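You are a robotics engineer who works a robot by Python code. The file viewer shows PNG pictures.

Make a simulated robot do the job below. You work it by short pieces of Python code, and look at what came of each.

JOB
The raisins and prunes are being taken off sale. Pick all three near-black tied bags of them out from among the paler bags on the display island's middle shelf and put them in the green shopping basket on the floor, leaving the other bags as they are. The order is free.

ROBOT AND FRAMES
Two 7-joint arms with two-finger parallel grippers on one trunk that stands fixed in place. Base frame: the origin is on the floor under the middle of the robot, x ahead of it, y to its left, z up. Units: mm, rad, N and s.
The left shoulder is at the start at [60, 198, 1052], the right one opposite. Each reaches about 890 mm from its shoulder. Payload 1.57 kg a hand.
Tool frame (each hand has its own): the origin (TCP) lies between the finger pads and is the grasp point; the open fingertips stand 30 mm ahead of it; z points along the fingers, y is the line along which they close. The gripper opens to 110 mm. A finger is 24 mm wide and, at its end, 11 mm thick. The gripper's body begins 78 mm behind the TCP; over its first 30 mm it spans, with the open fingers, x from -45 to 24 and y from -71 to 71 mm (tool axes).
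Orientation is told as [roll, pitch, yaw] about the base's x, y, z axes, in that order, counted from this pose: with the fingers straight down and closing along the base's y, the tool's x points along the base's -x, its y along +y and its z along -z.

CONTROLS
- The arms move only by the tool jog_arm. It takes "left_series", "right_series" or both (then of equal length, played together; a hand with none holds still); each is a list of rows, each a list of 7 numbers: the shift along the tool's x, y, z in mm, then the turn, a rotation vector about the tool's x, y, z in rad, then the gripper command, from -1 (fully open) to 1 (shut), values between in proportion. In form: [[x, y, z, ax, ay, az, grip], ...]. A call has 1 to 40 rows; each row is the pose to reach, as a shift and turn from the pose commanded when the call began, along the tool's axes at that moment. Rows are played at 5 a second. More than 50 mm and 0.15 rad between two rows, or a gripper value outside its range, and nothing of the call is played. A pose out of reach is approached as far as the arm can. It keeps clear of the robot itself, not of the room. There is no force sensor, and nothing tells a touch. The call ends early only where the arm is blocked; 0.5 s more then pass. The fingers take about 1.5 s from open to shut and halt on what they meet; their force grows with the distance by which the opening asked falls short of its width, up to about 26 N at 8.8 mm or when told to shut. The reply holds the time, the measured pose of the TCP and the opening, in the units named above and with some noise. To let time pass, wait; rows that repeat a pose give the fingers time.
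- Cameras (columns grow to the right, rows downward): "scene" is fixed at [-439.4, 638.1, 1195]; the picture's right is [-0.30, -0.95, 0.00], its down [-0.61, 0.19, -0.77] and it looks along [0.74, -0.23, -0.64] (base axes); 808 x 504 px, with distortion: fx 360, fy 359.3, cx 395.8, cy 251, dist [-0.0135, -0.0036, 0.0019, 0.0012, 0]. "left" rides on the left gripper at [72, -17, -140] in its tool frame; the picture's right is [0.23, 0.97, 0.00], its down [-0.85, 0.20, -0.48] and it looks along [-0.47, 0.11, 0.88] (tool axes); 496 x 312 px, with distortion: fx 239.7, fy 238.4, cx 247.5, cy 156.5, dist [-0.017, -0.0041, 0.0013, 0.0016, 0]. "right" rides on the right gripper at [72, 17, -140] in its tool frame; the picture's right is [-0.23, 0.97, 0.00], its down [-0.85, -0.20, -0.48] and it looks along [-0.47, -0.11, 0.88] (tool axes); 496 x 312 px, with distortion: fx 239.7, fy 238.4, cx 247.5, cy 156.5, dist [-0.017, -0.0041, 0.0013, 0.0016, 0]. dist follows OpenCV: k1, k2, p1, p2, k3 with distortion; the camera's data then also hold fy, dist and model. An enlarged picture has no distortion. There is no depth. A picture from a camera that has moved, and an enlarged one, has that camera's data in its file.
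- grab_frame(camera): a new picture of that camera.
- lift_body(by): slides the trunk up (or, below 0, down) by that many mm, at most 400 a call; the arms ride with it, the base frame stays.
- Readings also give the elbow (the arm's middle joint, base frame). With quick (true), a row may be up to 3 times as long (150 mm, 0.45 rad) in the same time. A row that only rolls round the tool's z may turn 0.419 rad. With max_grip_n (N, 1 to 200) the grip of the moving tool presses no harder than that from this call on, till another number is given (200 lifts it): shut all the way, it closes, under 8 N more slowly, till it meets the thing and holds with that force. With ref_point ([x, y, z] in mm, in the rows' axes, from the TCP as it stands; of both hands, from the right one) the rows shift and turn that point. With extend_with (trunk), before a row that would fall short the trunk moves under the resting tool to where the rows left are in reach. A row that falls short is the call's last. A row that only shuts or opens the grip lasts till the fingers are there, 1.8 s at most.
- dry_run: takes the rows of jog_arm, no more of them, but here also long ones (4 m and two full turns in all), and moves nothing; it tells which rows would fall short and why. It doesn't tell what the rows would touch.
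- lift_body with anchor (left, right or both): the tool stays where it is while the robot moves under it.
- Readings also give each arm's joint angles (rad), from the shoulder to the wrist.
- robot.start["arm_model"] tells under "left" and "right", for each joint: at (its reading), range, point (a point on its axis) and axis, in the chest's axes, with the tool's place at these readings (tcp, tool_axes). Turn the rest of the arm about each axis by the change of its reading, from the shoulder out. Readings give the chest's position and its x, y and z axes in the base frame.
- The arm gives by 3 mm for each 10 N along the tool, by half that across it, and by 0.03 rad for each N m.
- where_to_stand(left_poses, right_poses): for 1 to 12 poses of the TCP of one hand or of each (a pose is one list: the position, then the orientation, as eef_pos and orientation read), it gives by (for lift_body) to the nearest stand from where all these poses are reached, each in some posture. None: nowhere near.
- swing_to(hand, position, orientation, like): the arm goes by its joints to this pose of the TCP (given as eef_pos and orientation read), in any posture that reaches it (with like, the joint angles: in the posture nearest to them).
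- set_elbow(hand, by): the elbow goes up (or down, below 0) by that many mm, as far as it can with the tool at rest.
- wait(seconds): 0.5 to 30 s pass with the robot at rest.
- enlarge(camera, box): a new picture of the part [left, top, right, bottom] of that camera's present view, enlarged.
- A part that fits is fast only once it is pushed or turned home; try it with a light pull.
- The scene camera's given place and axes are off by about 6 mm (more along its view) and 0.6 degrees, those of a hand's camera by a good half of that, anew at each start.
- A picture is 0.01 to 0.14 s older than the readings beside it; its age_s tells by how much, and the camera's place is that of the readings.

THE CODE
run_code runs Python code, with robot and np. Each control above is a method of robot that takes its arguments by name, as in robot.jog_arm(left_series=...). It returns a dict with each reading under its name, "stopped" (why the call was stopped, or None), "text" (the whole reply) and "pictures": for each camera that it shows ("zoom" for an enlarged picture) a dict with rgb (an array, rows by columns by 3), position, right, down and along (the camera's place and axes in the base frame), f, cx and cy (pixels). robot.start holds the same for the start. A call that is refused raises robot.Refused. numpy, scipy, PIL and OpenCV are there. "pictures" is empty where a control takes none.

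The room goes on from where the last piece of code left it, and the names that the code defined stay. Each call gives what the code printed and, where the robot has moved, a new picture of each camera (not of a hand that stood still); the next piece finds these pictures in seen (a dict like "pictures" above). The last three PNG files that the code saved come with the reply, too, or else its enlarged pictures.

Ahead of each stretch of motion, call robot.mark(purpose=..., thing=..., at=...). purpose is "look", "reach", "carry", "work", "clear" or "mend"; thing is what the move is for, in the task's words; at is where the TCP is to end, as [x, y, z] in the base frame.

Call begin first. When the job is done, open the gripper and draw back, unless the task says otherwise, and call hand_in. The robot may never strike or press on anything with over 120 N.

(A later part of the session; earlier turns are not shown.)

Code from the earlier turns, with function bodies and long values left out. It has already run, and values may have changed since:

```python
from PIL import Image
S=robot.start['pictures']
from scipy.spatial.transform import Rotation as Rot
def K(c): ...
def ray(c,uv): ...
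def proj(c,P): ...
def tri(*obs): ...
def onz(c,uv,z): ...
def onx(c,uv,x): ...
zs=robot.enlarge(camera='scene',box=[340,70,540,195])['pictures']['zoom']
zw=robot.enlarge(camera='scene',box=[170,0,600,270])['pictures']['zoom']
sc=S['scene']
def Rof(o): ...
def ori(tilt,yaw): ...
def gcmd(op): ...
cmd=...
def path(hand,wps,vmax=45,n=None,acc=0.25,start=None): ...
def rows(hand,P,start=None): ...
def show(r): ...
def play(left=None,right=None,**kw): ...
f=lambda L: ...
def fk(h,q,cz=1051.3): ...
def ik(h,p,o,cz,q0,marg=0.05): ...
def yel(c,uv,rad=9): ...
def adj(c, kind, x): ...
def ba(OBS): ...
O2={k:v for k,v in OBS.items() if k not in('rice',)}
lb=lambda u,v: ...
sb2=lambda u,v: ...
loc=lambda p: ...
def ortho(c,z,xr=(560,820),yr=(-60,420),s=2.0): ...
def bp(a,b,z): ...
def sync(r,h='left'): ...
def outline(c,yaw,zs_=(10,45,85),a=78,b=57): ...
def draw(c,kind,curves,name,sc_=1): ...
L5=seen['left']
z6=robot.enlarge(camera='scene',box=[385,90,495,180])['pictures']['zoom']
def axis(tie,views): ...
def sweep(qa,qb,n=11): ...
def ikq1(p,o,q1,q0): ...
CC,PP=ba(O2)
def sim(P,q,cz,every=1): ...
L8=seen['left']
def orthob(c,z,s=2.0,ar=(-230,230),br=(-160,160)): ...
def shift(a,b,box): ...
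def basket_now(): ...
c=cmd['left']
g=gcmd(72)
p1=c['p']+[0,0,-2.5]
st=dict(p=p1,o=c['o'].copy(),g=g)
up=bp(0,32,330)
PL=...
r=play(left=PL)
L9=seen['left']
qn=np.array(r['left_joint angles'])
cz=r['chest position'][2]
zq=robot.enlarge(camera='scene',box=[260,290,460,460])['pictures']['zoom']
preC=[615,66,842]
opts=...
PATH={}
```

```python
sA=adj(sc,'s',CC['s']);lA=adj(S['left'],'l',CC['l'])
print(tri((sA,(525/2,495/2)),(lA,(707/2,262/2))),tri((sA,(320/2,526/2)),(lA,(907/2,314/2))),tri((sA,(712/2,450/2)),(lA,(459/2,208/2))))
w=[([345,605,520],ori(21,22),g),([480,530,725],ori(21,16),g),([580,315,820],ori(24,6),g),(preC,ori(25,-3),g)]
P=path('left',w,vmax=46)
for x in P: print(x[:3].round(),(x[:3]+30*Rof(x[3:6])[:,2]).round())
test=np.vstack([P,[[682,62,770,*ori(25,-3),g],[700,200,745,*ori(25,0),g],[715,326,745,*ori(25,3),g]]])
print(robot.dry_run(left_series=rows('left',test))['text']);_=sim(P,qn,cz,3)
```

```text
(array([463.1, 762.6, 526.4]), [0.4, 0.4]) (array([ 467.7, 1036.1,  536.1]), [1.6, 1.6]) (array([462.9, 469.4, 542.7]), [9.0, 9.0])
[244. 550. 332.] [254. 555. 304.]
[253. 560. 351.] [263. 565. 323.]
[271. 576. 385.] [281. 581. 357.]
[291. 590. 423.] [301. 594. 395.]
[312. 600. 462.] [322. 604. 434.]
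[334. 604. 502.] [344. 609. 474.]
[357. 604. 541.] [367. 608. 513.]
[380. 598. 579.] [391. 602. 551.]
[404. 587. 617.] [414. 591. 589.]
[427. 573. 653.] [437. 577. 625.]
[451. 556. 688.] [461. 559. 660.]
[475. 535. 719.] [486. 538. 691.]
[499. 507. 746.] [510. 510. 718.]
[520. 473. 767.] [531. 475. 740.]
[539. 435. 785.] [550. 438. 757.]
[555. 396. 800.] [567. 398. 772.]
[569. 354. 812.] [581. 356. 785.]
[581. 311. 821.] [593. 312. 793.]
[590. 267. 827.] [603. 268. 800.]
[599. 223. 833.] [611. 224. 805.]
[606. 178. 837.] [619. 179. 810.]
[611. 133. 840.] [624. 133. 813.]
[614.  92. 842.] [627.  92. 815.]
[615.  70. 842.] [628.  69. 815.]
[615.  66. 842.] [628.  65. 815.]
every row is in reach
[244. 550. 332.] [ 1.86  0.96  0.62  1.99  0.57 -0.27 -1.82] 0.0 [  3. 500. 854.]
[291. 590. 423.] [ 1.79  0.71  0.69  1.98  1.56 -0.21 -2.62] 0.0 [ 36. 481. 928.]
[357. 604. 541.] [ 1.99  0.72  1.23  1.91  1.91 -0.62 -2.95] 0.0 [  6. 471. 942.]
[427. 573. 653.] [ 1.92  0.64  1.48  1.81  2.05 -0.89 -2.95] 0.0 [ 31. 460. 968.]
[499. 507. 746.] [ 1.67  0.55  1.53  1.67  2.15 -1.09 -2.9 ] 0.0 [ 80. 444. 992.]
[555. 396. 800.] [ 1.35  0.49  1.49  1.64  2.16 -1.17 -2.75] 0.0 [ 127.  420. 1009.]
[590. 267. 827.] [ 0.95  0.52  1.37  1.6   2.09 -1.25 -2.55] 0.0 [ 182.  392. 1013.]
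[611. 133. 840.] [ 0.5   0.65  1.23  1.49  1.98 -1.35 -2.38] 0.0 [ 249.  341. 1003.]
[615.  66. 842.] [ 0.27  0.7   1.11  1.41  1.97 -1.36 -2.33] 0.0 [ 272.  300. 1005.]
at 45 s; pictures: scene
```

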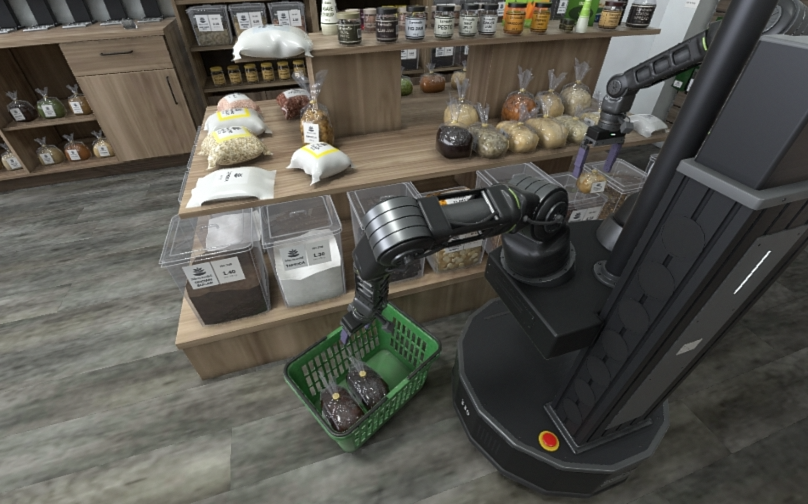

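```python
ok=None
for k in ('w2','w3'):
    P=PATH[k];res=[]
    for ang in (1.6,-1.6):
        rw=rows('left',P);last=rw[-1]
        rv=(Rot.from_rotvec(last[3:6])*Rot.from_rotvec([0,0,ang])).as_rotvec()
        t=robot.dry_run(left_series=rw+[[*last[:3],*map(float,rv),last[6]]])['text'];res.append(t.startswith('every'));print(k,ang,t)
    if all(res): ok=k;break
if ok:
    robot.mark(purpose='reach',thing='third near-black tied bag',at=preC)
    r=play(left=PATH[ok])
```

```text
w2 1.6 every row is in reach
w2 -1.6 every row is in reach
stopped: None
clock: 51.3
left_eef_pos: [617.8, 63.3, 840.4]
left_orientation: [0.003, -0.437, -0.054]
left_opening: 71.8
left_joint angles: [-0.695, 0.475, -0.365, 1.408, -0.335, 1.004, 0.401]
left_elbow: [199.9, 196.2, 1075.6]
right_eef_pos: [382.2, -290.2, 664.5]
right_orientation: [-0.001, 0.003, 0.001]
right_opening: 109.8
right_joint angles: [-0.101, 0.005, -0.255, 2.222, -0.443, 0.909, 0.12]
right_elbow: [98.1, -305.6, 1088.6]
left joints allow a turn about the tool's z of: [3.665, -3.316]
trunk travel left (down, up): [-250.0, 340.0]
chest position: [0.6, -0.4, 802.0]
chest axes: [[1.0, 0.0, -0.0014], [0.0, 1.0, 0.0006], [0.0014, -0.0006, 1.0]]
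at 51 s; pictures: scene, left
```

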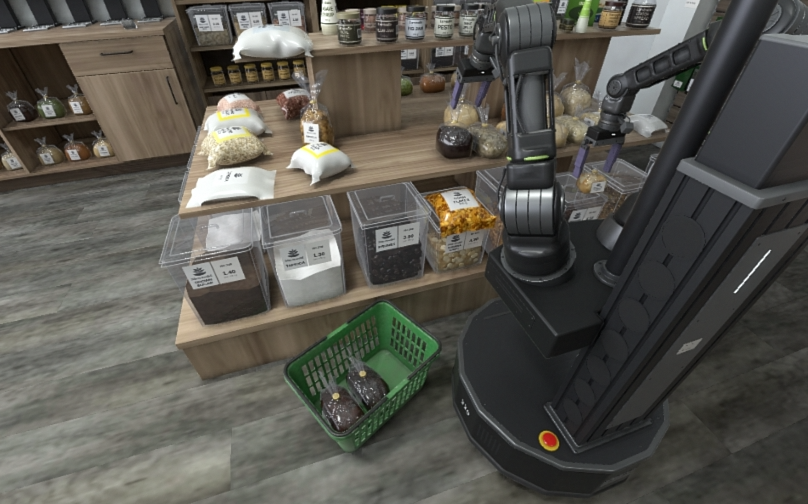

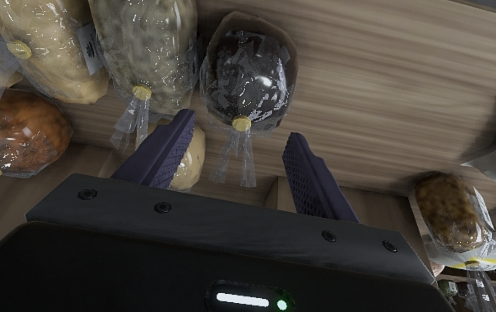

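```python
L10=seen['left'];sync(r)
O2['C']=O2['C'][:5]+[('l',L8,yel(L8,(68,81),16)),('l',L10,yel(L10,(241,124),12))]
CC,PP=ba(O2);print(PP['C'],tri((L8,yel(L8,(68,81),16)),(L10,yel(L10,(241,124),12))))
print('C',axis(PP['C'],[('s',z6,(483,90)),('l',L10,(233,175)),('l',L5,(102,155)),('l',L8,(35,140))]))
Image.fromarray(np.hstack([ortho(adj(L10,'l',CC['l']),zz_,xr=(570,820),yr=(-40,160),s=2.5) for zz_ in (650,675)])).save('top.png')
z7=robot.enlarge(camera='left',box=[120,0,380,200])['pictures']['zoom'];Image.fromarray((255*(z7['rgb']/255.)**.7).astype(np.uint8)).resize((992,624),Image.BICUBIC).save('z5.png')
```

```text
cost 9.576514563845326 [ 0.3  0.2 -0.3 -0.8  0.6  1.1  0.5  0.  -0.1  0.4  0.2 -0.6 -0.5  0.5
  0.6 -0.5 -0.7  0.6] 1.3227320122780324
[689.7  60.5 740.2] (array([691.7,  58.8, 739.7]), [0.6, 0.6])
C (np.float64(12.4), np.float64(0.2), array([1.9, 0.5, 0. ]))
at 51 s; pictures: top.png, z5.png
```

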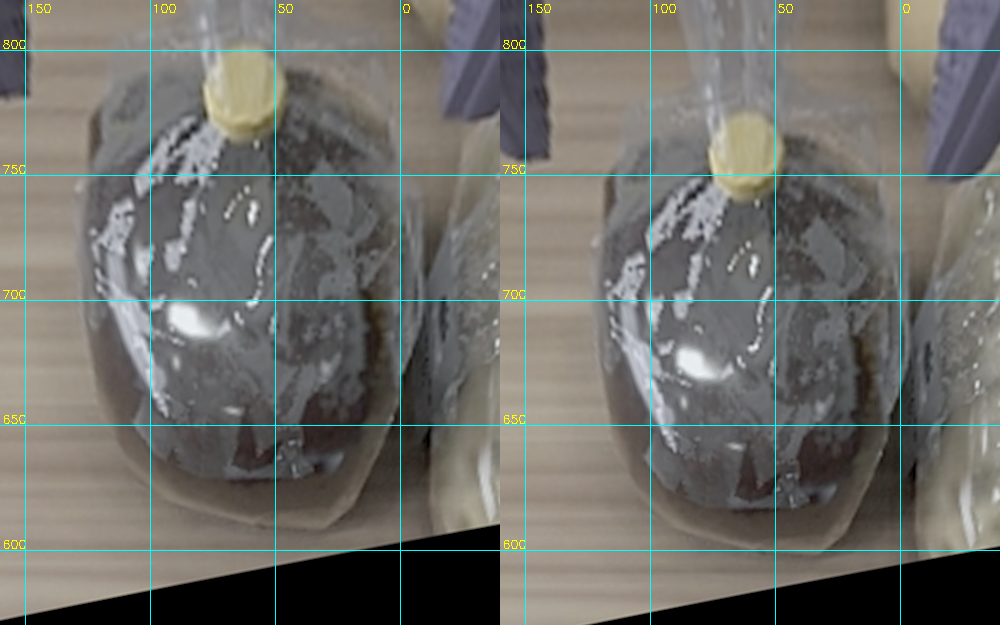

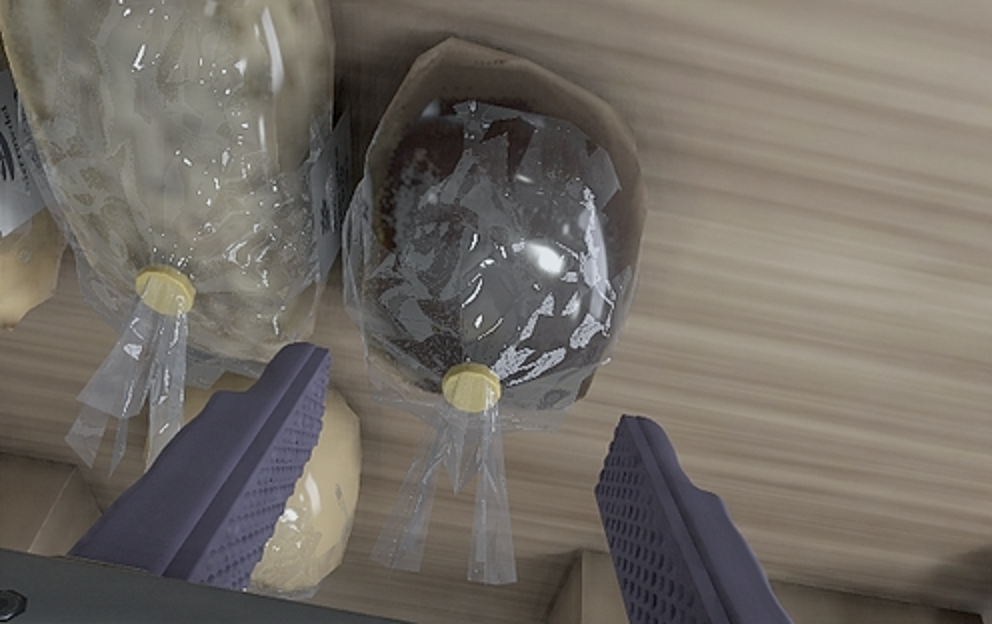

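```python
tgt=[685.5,62,768]
PL=path('left',[([660,62.5,810],ori(22,-1),g),(tgt,ori(20,0),g)],n=7)
test=np.vstack([PL,[[683,68,798,*ori(20,0),1],[660,95,815,*ori(21,0),1]]])
d=robot.dry_run(left_series=rows('left',test))['text'];print(d)
if d.startswith('every'):
    robot.mark(purpose='reach',thing='third near-black tied bag',at=tgt)
    r=play(left=PL)
    L11=robot.grab_frame(camera='left')['pictures']['left']
    Rt=Rof(r['left_orientation']);p=np.array(r['left_eef_pos'])
    print('tie in tool',Rt.T@(PP['C']-p),proj(adj(L11,'l',CC['l']),PP['C']),yel(L11,(243,130),16))
    z=robot.enlarge(camera='scene',box=[400,75,520,170])
```

```text
every row is in reach
stopped: None
clock: 53.0
left_eef_pos: [684.5, 61.5, 769.8]
left_orientation: [-0.001, -0.348, 0.005]
left_opening: 71.8
left_joint angles: [-0.524, 0.799, -0.328, 1.066, -0.222, 1.072, 0.344]
left_elbow: [277.8, 159.2, 1020.2]
right_eef_pos: [382.1, -290.3, 664.5]
right_orientation: [-0.001, 0.003, 0.001]
right_opening: 109.8
right_joint angles: [-0.101, 0.003, -0.255, 2.222, -0.443, 0.909, 0.12]
right_elbow: [94.1, -308.5, 1092.7]
left joints allow a turn about the tool's z of: [3.491, -2.967]
trunk travel left (down, up): [-250.0, 340.0]
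chest position: [0.9, -0.4, 802.0]
chest axes: [[1.0, 0.0, -0.0017], [0.0, 1.0, 0.0007], [0.0017, -0.0007, 1.0]]
tie in tool [ 5.2 -1.  29.6] [[245.9 127.6]] (247.26086956521738, 124.75)
at 53 s; pictures: scene, left, 105_zoom.png
```

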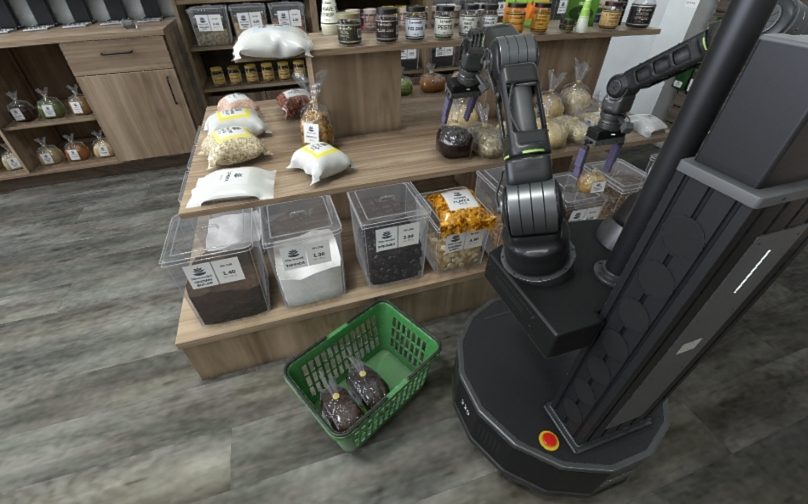

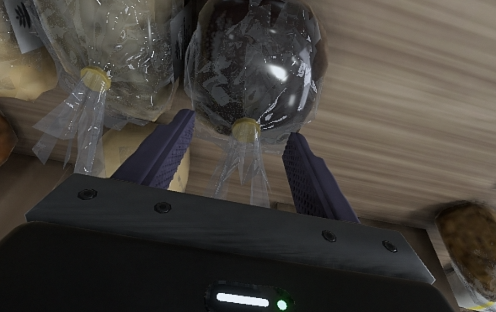

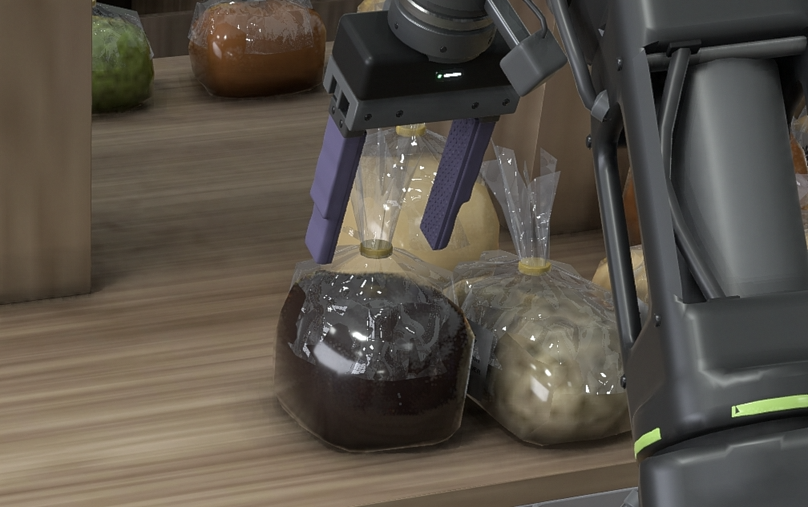

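```python
o=ori(20,0)
PL=np.array([[686.5,64,764.5,*o,gcmd(50)],[686.5,64,764.5,*o,1]])
r=play(left=PL)
zC=r['left_eef_pos'][2]
if 12<r['left_opening']<35:
    PL=path('left',[([684,72,792],o,1),([660,100,814],ori(20,2),1)],n=6)
    robot.mark(purpose='carry',thing='third near-black tied bag',at=[660,100,814])
    r=play(left=PL)
z=robot.enlarge(camera='scene',box=[390,70,520,175])
```

```text
stopped: None
clock: 54.0
left_eef_pos: [684.9, 65.4, 768.3]
left_orientation: [-0.01, -0.35, 0.005]
left_opening: 37.4
left_joint angles: [-0.511, 0.796, -0.323, 1.072, -0.215, 1.061, 0.335]
left_elbow: [281.1, 160.6, 1018.4]
right_eef_pos: [382.1, -290.2, 664.5]
right_orientation: [-0.001, 0.003, 0.001]
right_opening: 109.8
right_joint angles: [-0.101, 0.005, -0.255, 2.222, -0.443, 0.909, 0.12]
right_elbow: [94.1, -308.5, 1092.7]
left joints allow a turn about the tool's z of: [3.491, -2.967]
trunk travel left (down, up): [-250.0, 340.0]
chest position: [0.6, -0.4, 802.1]
chest axes: [[1.0, 0.0, -0.0013], [0.0, 1.0, 0.0006], [0.0013, -0.0006, 1.0]]
at 54 s; pictures: scene, left, 108_zoom.png
```

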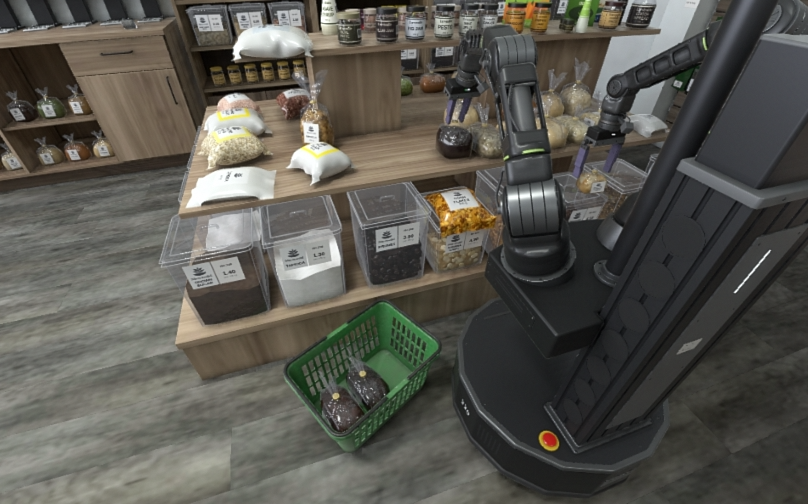

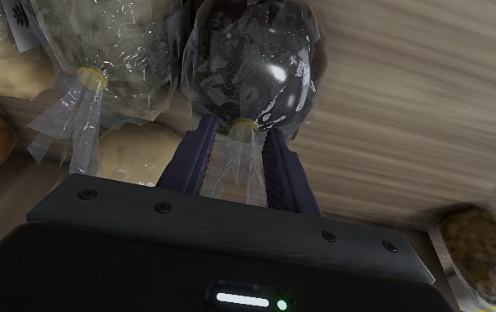

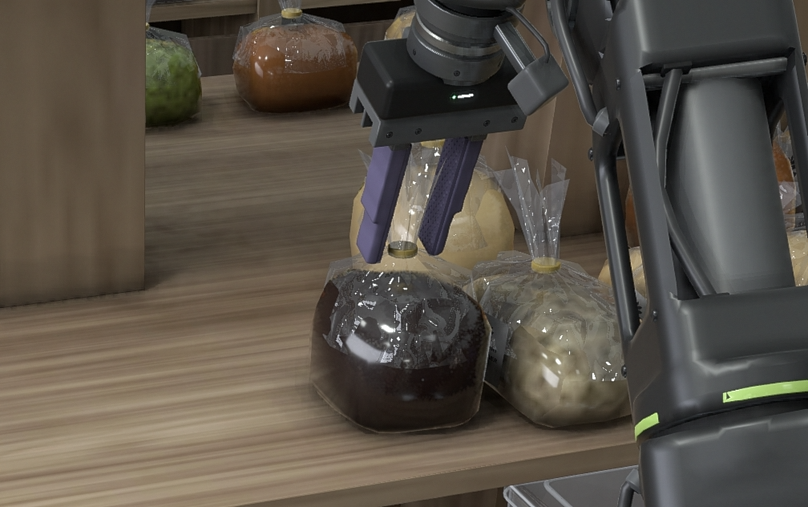

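```python
PL=np.array([[686.5,64,768,*o,1],[686.5,64.5,772,*o,1],[686.5,65,777,*o,1],[686,66,784,*o,1],[685,69,792,*o,1],[684,72,797,*o,1]])
robot.mark(purpose='carry',thing='third near-black tied bag',at=[684,72,797])
r=play(left=PL)
z=robot.enlarge(camera='scene',box=[390,70,520,175])
```

```text
stopped: None
clock: 55.6
left_eef_pos: [684.1, 73.1, 799.1]
left_orientation: [-0.007, -0.348, 0.006]
left_opening: 37.4
left_joint angles: [-0.511, 0.775, -0.321, 1.007, -0.215, 1.145, 0.312]
left_elbow: [276.0, 163.1, 1023.7]
right_eef_pos: [382.3, -290.2, 664.5]
right_orientation: [-0.001, 0.003, 0.001]
right_opening: 109.8
right_joint angles: [-0.101, 0.003, -0.255, 2.222, -0.443, 0.911, 0.12]
right_elbow: [94.1, -308.5, 1092.7]
left joints allow a turn about the tool's z of: [3.491, -2.967]
trunk travel left (down, up): [-250.0, 340.0]
chest position: [1.0, -0.4, 802.0]
chest axes: [[1.0, 0.0, -0.0019], [0.0, 1.0, 0.0006], [0.0019, -0.0006, 1.0]]
at 56 s; pictures: scene, left, 111_zoom.png
```

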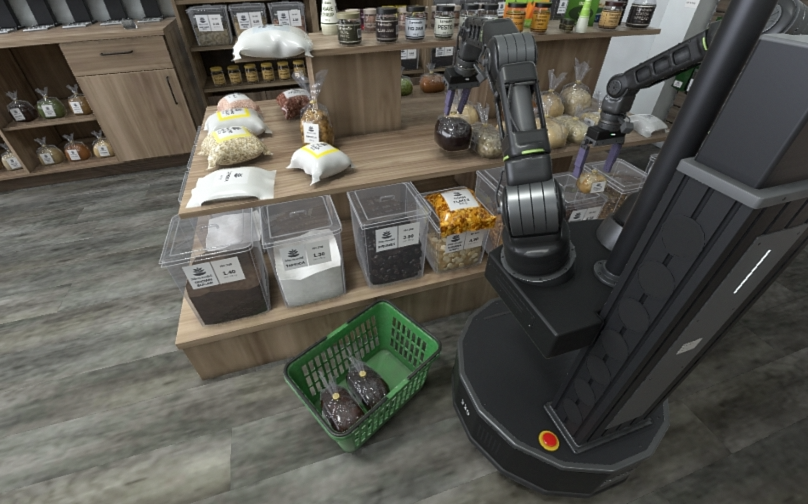

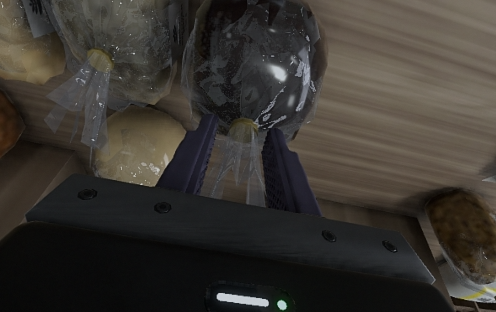

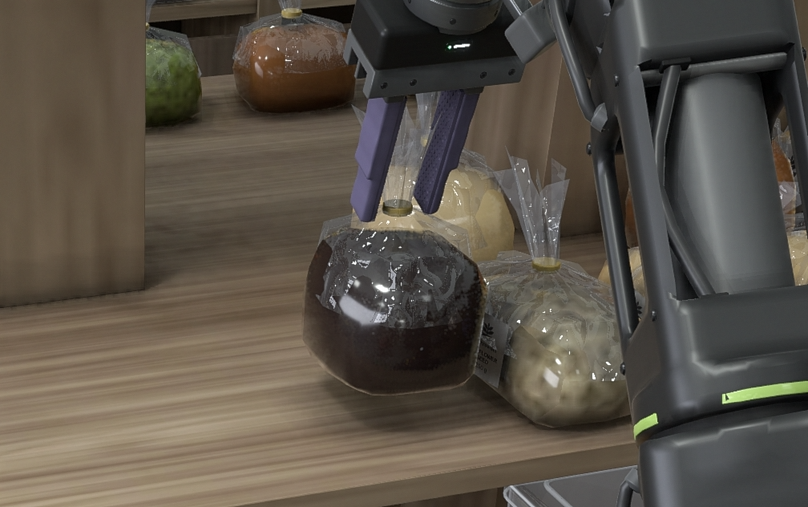

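```python
sync(r)
tg=bp(-110,-5,222)
PC=path('left',[([640,180,818],ori(20,3),1),([550,340,815],ori(20,10),1),([450,455,765],ori(19,17),1),([335,485,620],ori(18,23),1),(bp(-104,2,400),ori(17,25),1),(tg,ori(17,25),1)],vmax=42)
def clear(x,drop=146):
    fx=x[0]+75;zb_=x[2]-drop
    return round(np.hypot(max(565-fx,0),max(zb_-623,0))),round(np.hypot(max(463-fx,0),max(zb_-540,0)))
for x in PC: print(x[:3].round(),clear(x))
d=robot.dry_run(left_series=rows('left',np.vstack([PC,[[*bp(-110,-5,148),*ori(17,25),1]]])))['text'];print(len(PC),d)
_=sim(PC,np.array(r['left_joint angles']),cz,3)
```

```text
[683.  77. 800.] (31, 114)
[676.  96. 805.] (36, 119)
[662. 130. 813.] (44, 127)
[646. 168. 818.] (49, 132)
[628. 205. 818.] (49, 132)
[609. 241. 818.] (49, 132)
[589. 278. 817.] (48, 131)
[568. 313. 816.] (47, 130)
[545. 347. 815.] (46, 129)
[522. 380. 808.] (39, 122)
[498. 412. 796.] (27, 110)
[472. 440. 780.] (21, 94)
[442. 458. 759.] (48, 73)
[413. 469. 732.] (77, 46)
[387. 476. 701.] (103, 15)
[363. 482. 668.] (127, 25)
[342. 485. 633.] (148, 46)
[323. 483. 596.] (167, 65)
[305. 476. 559.] (185, 83)
[289. 466. 523.] (201, 99)
[275. 456. 486.] (215, 113)
[265. 446. 447.] (225, 123)
[259. 439. 407.] (231, 129)
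[257. 436. 366.] (233, 131)
[256. 433. 324.] (234, 132)
[255. 431. 283.] (235, 133)
[255. 430. 246.] (235, 133)
[255. 430. 225.] (235, 133)
[255. 430. 222.] (235, 133)
29 every row is in reach
[683.  77. 800.] [-0.51  0.77 -0.32  1.01 -0.21  1.14  0.31] 0.0 [ 275.  166. 1023.]
[646. 168. 818.] [-0.47  0.53 -0.37  1.28 -0.25  1.08  0.25] 0.0 [ 230.  216. 1061.]
[589. 278. 817.] [-0.4   0.28 -0.44  1.54 -0.3   1.01  0.17] 0.0 [ 172.  268. 1083.]
[522. 380. 808.] [-0.32  0.06 -0.53  1.71 -0.35  0.97  0.08] 0.0 [ 113.  305. 1088.]
[442. 458. 759.] [-0.21 -0.1  -0.64  1.92 -0.41  0.85  0.  ] 0.0 [  63.  325. 1085.]
[363. 482. 668.] [-0.09 -0.16 -0.76  2.2  -0.49  0.58 -0.01] 0.0 [  39.  330. 1082.]
[305. 476. 559.] [ 0.18  0.07 -0.76  2.39  0.    0.16 -0.56] 0.0 [ 101.  334. 1078.]
[265. 446. 447.] [ 1.03  0.4  -0.02  2.46 -0.07 -0.26 -0.59] 0.0 [ 138.  415. 1010.]
[256. 433. 324.] [ 1.1   0.86 -0.03  2.24 -0.12 -0.51 -0.6 ] 0.0 [177. 474. 886.]
[255. 430. 225.] [ 1.14  1.19 -0.03  1.96 -0.16 -0.56 -0.6 ] 0.0 [185. 483. 784.]
at 56 s; pictures: scene
```

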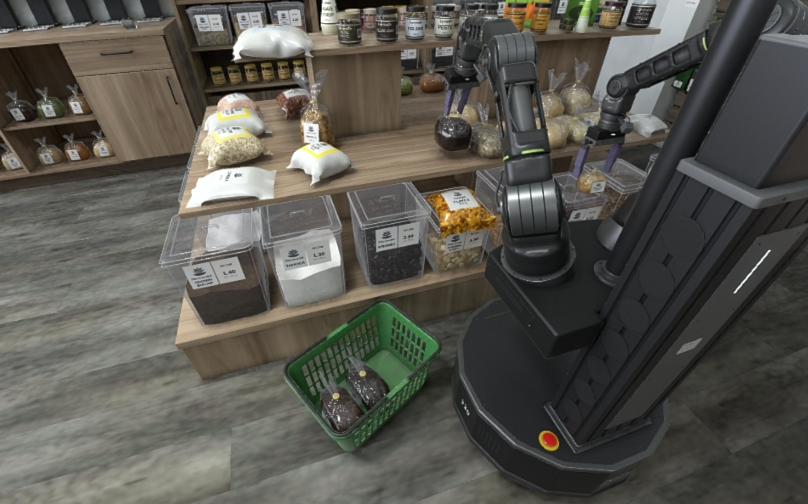

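```python
PC=path('left',[([640,180,818],ori(20,3),1),([550,345,820],ori(20,10),1),([440,475,780],ori(19,17),1),([320,510,635],ori(18,23),1),(bp(-98,2,400),ori(17,25),1),(tg,ori(17,25),1)],vmax=42)
print(min(min(clear(x)) for x in PC))
d=robot.dry_run(left_series=rows('left',np.vstack([PC,[[*bp(-110,-5,148),*ori(17,25),1]]])))['text'];print(len(PC),d)
if d.startswith('every'):
    robot.mark(purpose='carry',thing='third near-black tied bag into the green basket',at=[float(v) for v in tg])
    r=play(left=PC);print(tg,loc(np.array(r['left_eef_pos'])))
    zq=robot.enlarge(camera='scene',box=[300,290,460,420])['pictures']['zoom']
```

```text
31
30 every row is in reach
stopped: None
clock: 63.7
left_eef_pos: [253.6, 435.4, 223.8]
left_orientation: [0.003, -0.296, 0.432]
left_opening: 37.6
left_joint angles: [1.656, 1.292, 0.447, 1.948, 0.251, -0.562, -1.492]
left_elbow: [49.9, 502.6, 742.3]
right_eef_pos: [382.9, -289.4, 667.0]
right_orientation: [-0.002, 0.003, 0.001]
right_opening: 109.8
right_joint angles: [-0.099, 0.005, -0.253, 2.22, -0.442, 0.913, 0.12]
right_elbow: [92.3, -308.6, 1087.7]
left joints allow a turn about the tool's z of: [4.189, -5.585]
trunk travel left (down, up): [-250.0, 340.0]
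chest position: [0.3, 1.1, 801.5]
chest axes: [[1.0, 0.0, -0.0007], [0.0, 1.0, -0.0007], [0.0007, 0.0007, 1.0]]
[254.9 429.7 222. ] [-104.3   -3.7]
at 64 s; pictures: scene, left, 117_zoom.png
```

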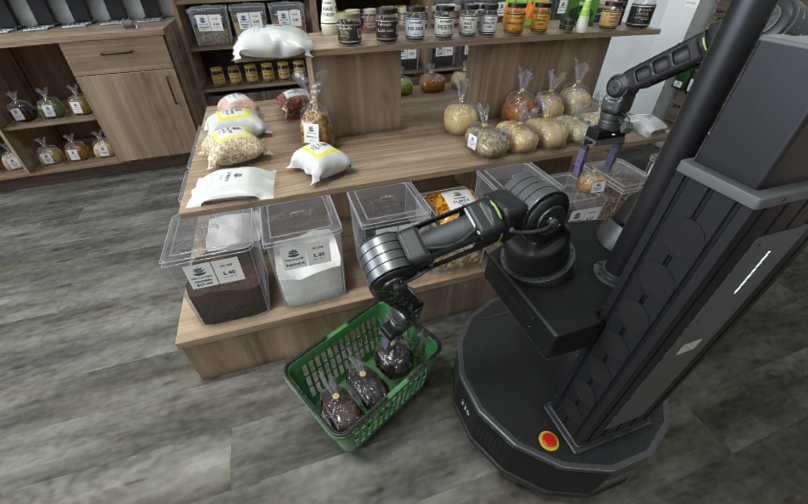

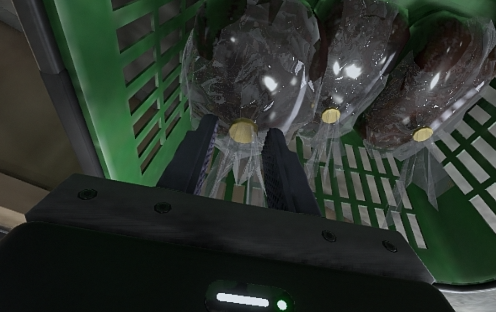

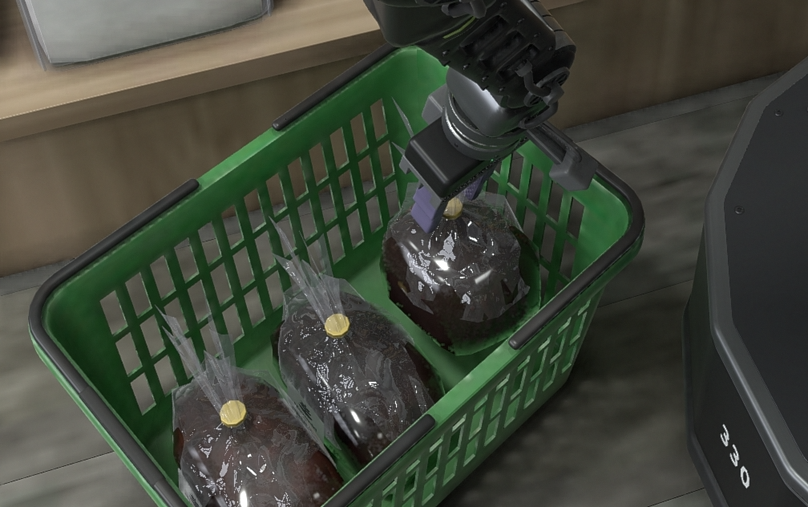

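```python
L12=seen['left']
Image.fromarray(np.vstack([orthob(adj(zq,'s',CC['s']),130,ar=(-230,100),s=2.5),orthob(adj(L12,'l',CC['l']),130,ar=(-230,100),br=(-100,120),s=2.5)])).save('ob.png')
print(basket_now())
```

```text
[(array([3.4, 0.1]), 0.98), (array([3.3, 1.4]), 0.85), (array([3. , 0.5]), 0.76)]
at 64 s; pictures: ob.png
```

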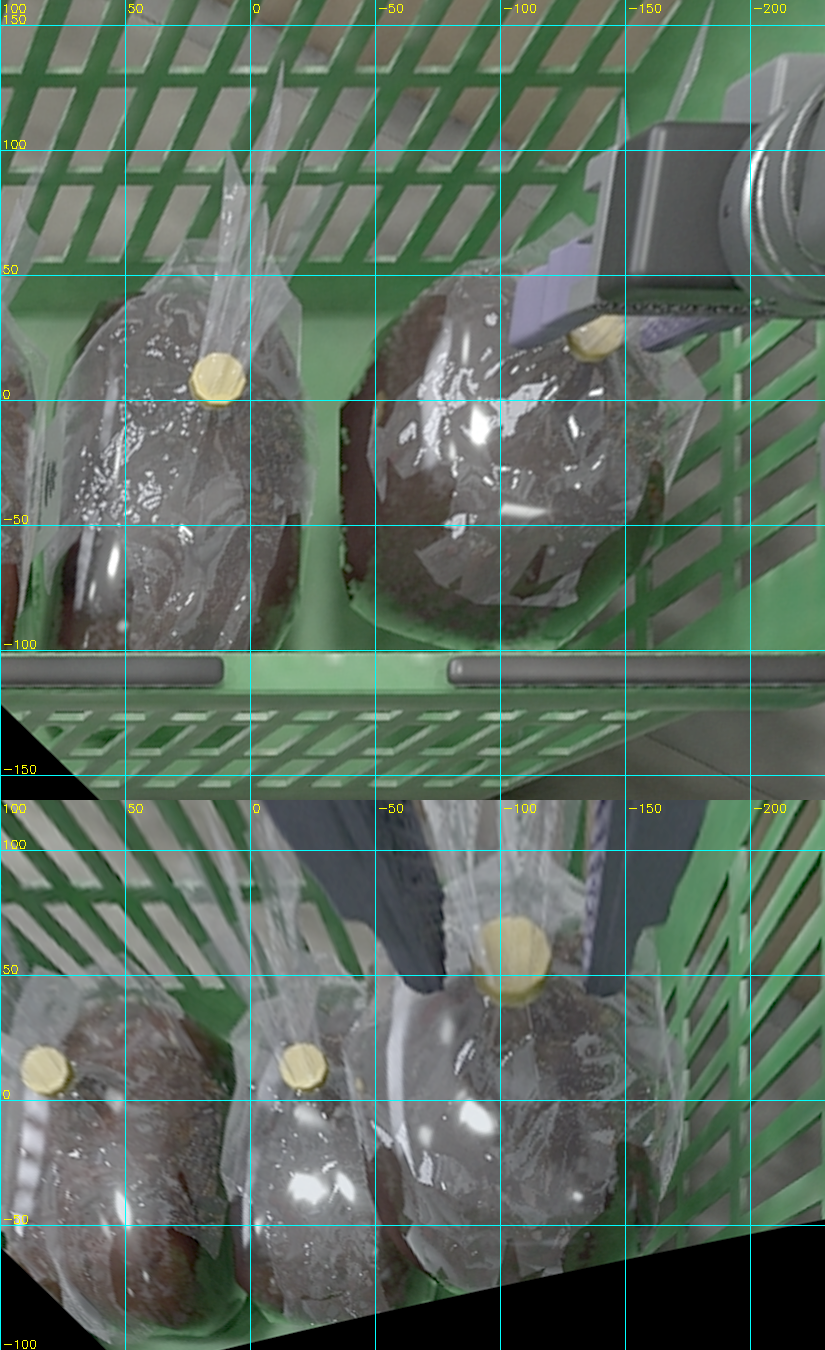

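```python
sync(r)
tg=bp(-111,-2,152)
PL=path('left',[(bp(-111,-3,190),ori(17,25),1),(tg,ori(17,25),1)],n=7)
robot.mark(purpose='carry',thing='third near-black tied bag into the green basket',at=[float(v) for v in tg])
r=play(left=PL);print(tg,loc(np.array(r['left_eef_pos'])))
print(basket_now())
zq=robot.enlarge(camera='scene',box=[300,290,460,420])['pictures']['zoom']
```

```text
stopped: None
clock: 65.4
left_eef_pos: [258.5, 429.0, 150.1]
left_orientation: [0.0, -0.297, 0.439]
left_opening: 37.6
left_joint angles: [1.634, 1.525, 0.426, 1.677, 0.194, -0.517, -1.511]
left_elbow: [53.7, 482.5, 678.0]
right_eef_pos: [382.9, -289.5, 666.9]
right_orientation: [-0.002, 0.003, 0.001]
right_opening: 109.8
right_joint angles: [-0.099, 0.009, -0.255, 2.222, -0.443, 0.906, 0.12]
right_elbow: [100.9, -308.2, 1090.9]
left joints allow a turn about the tool's z of: [4.014, -5.585]
trunk travel left (down, up): [-250.0, 340.0]
chest position: [0.7, 0.8, 802.8]
chest axes: [[1.0, 0.0, -0.0007], [0.0, 1.0, -0.0007], [0.0007, 0.0007, 1.0]]
[258.1 430.1 152. ] [-112.2   -2.1]
[(array([3.4, 0.1]), 0.98), (array([2.5, 0.7]), 0.65), (array([3. , 0.5]), 0.76)]
at 65 s; pictures: scene, left, 121_zoom.png, 122_zoom.png
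```

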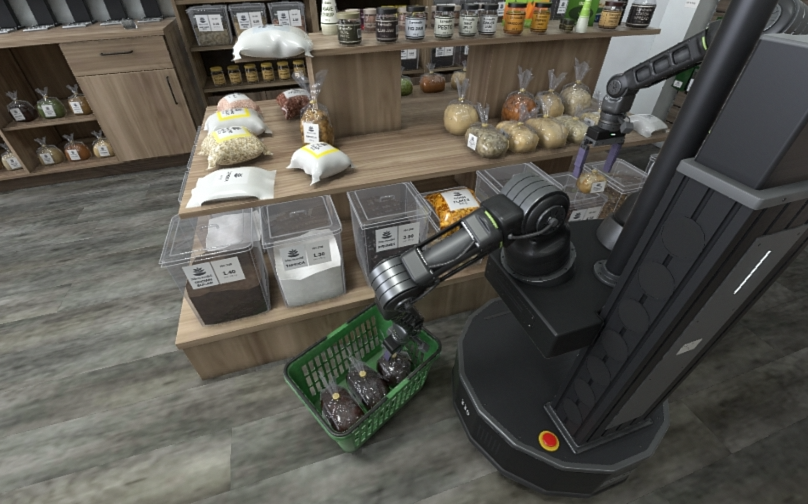

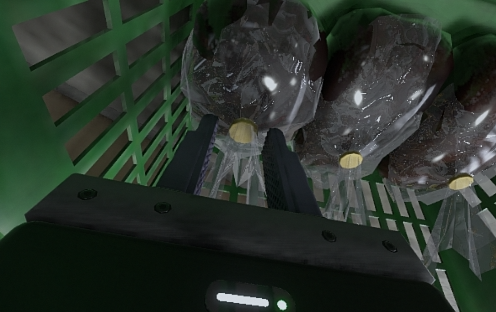

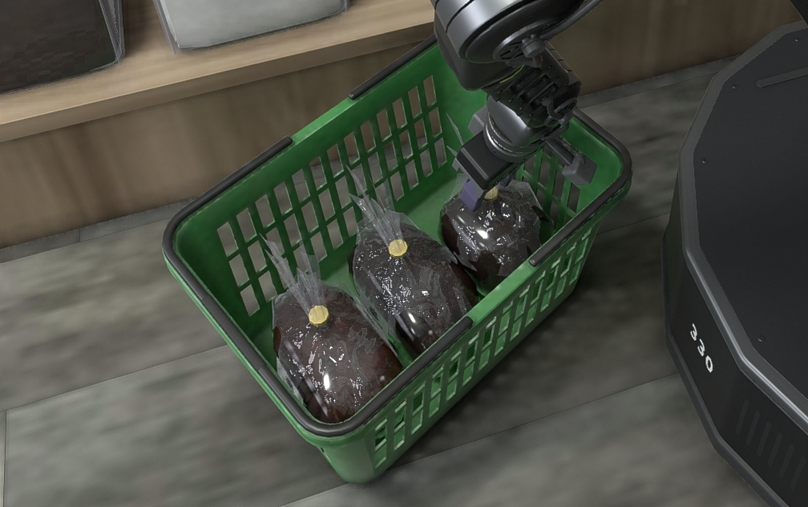

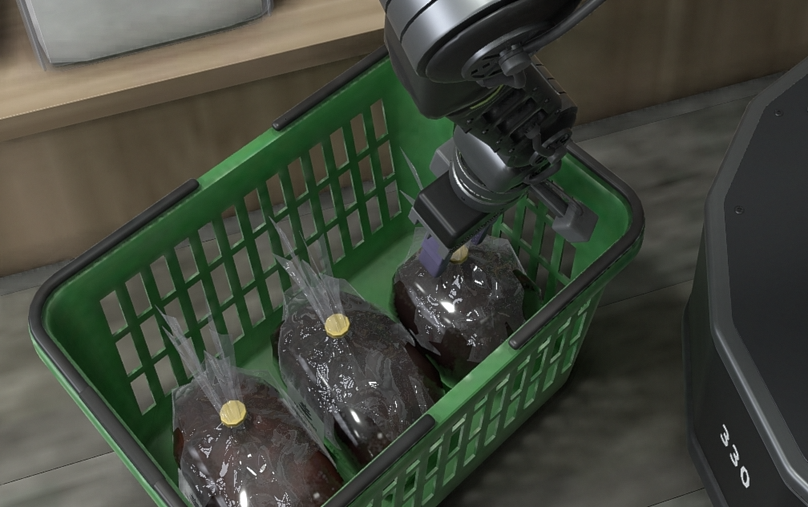

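```python
c=cmd['left'];g=gcmd(80)
st=dict(p=c['p'].copy(),o=c['o'].copy(),g=g)
up=bp(-80,0,420)
PL=np.vstack([[[*c['p'],*c['o'],g]],path('left',[(np.r_[c['p'][:2],280],ori(17,25),g),(up,ori(17,25),-1)],n=10,start=st)])
robot.mark(purpose='clear',thing='third near-black tied bag',at=[float(v) for v in up])
r=play(left=PL)
print(basket_now())
za=robot.enlarge(camera='scene',box=[170,0,600,270])['pictures']['zoom']
zn=robot.enlarge(camera='scene',box=[340,70,540,195])['pictures']['zoom']
for n,box in dict(D=(555,195,615,250),back=(465,95,515,140),E=(700,195,750,240)).items(): print(n,shift(zs['rgb'],zn['rgb'],box))
for n,box in dict(rice=(230,270,345,340),gran=(250,230,285,280),corn=(490,350,580,430),tap=(55,320,195,385)).items(): print(n,shift(zw['rgb'],za['rgb'],box))
```

```text
stopped: None
clock: 68.9
left_eef_pos: [246.0, 458.9, 419.8]
left_orientation: [0.004, -0.298, 0.429]
left_opening: 108.5
left_joint angles: [1.733, 0.59, 0.606, 2.409, 0.541, -0.367, -1.48]
left_elbow: [51.3, 463.3, 956.9]
right_eef_pos: [382.8, -289.5, 667.0]
right_orientation: [-0.002, 0.003, 0.001]
right_opening: 109.8
right_joint angles: [-0.099, 0.007, -0.255, 2.22, -0.443, 0.909, 0.12]
right_elbow: [100.9, -308.2, 1090.9]
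left joints allow a turn about the tool's z of: [4.189, -5.236]
trunk travel left (down, up): [-250.0, 340.0]
chest position: [1.4, 0.6, 802.0]
chest axes: [[1.0, 0.0, -0.0006], [0.0, 1.0, -0.0005], [0.0006, 0.0005, 1.0]]
[(array([3.4, 0.1]), 0.98), (array([2.5, 0.7]), 0.96), (array([3. , 0.5]), 0.76)]
D (0, 0, 0.98)
back (0, 0, 0.96)
E (0, 0, 1.0)
rice (0, 0, 1.0)
gran (0, 0, 1.0)
corn (0, 0, 0.49)
tap (0, 0, 1.0)
at 69 s; pictures: scene, left, 125_zoom.png, 126_zoom.png, 127_zoom.png
```

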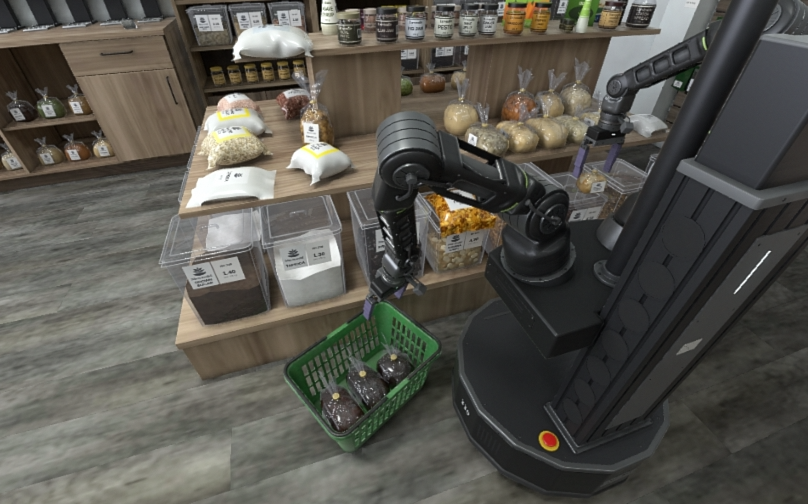

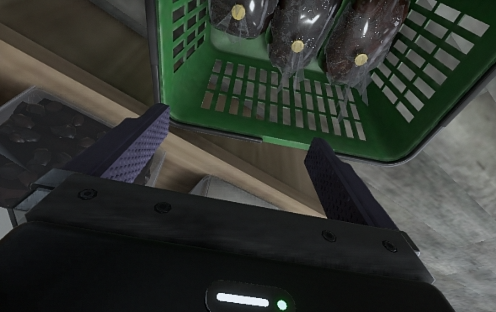

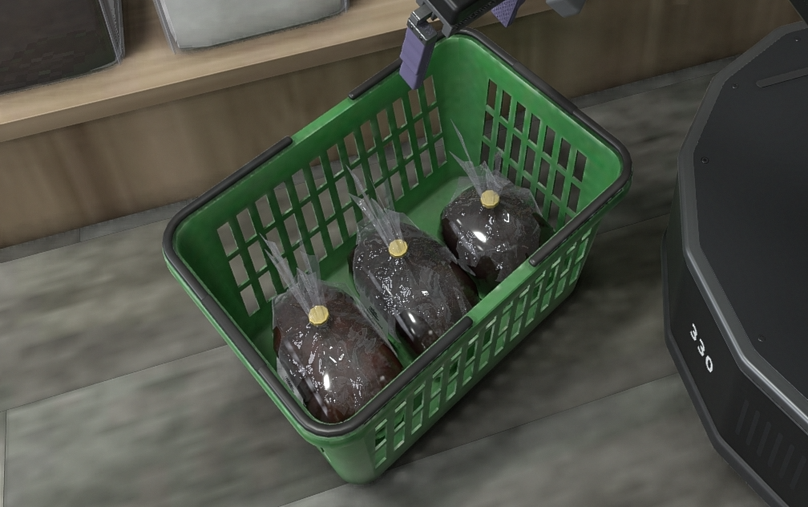

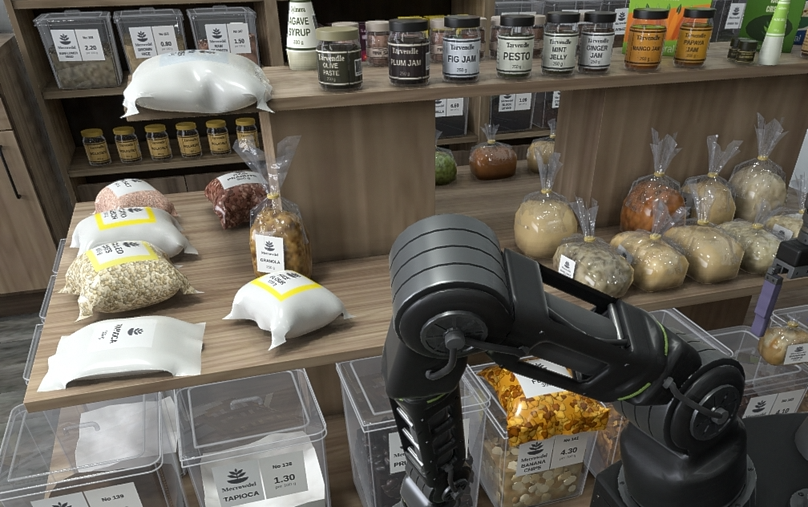

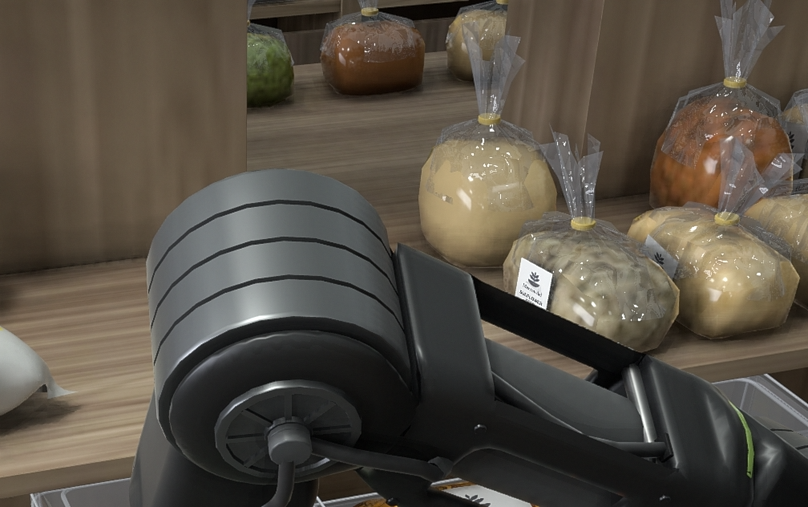

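Request:
hand_in()

```text
Handed in.
```

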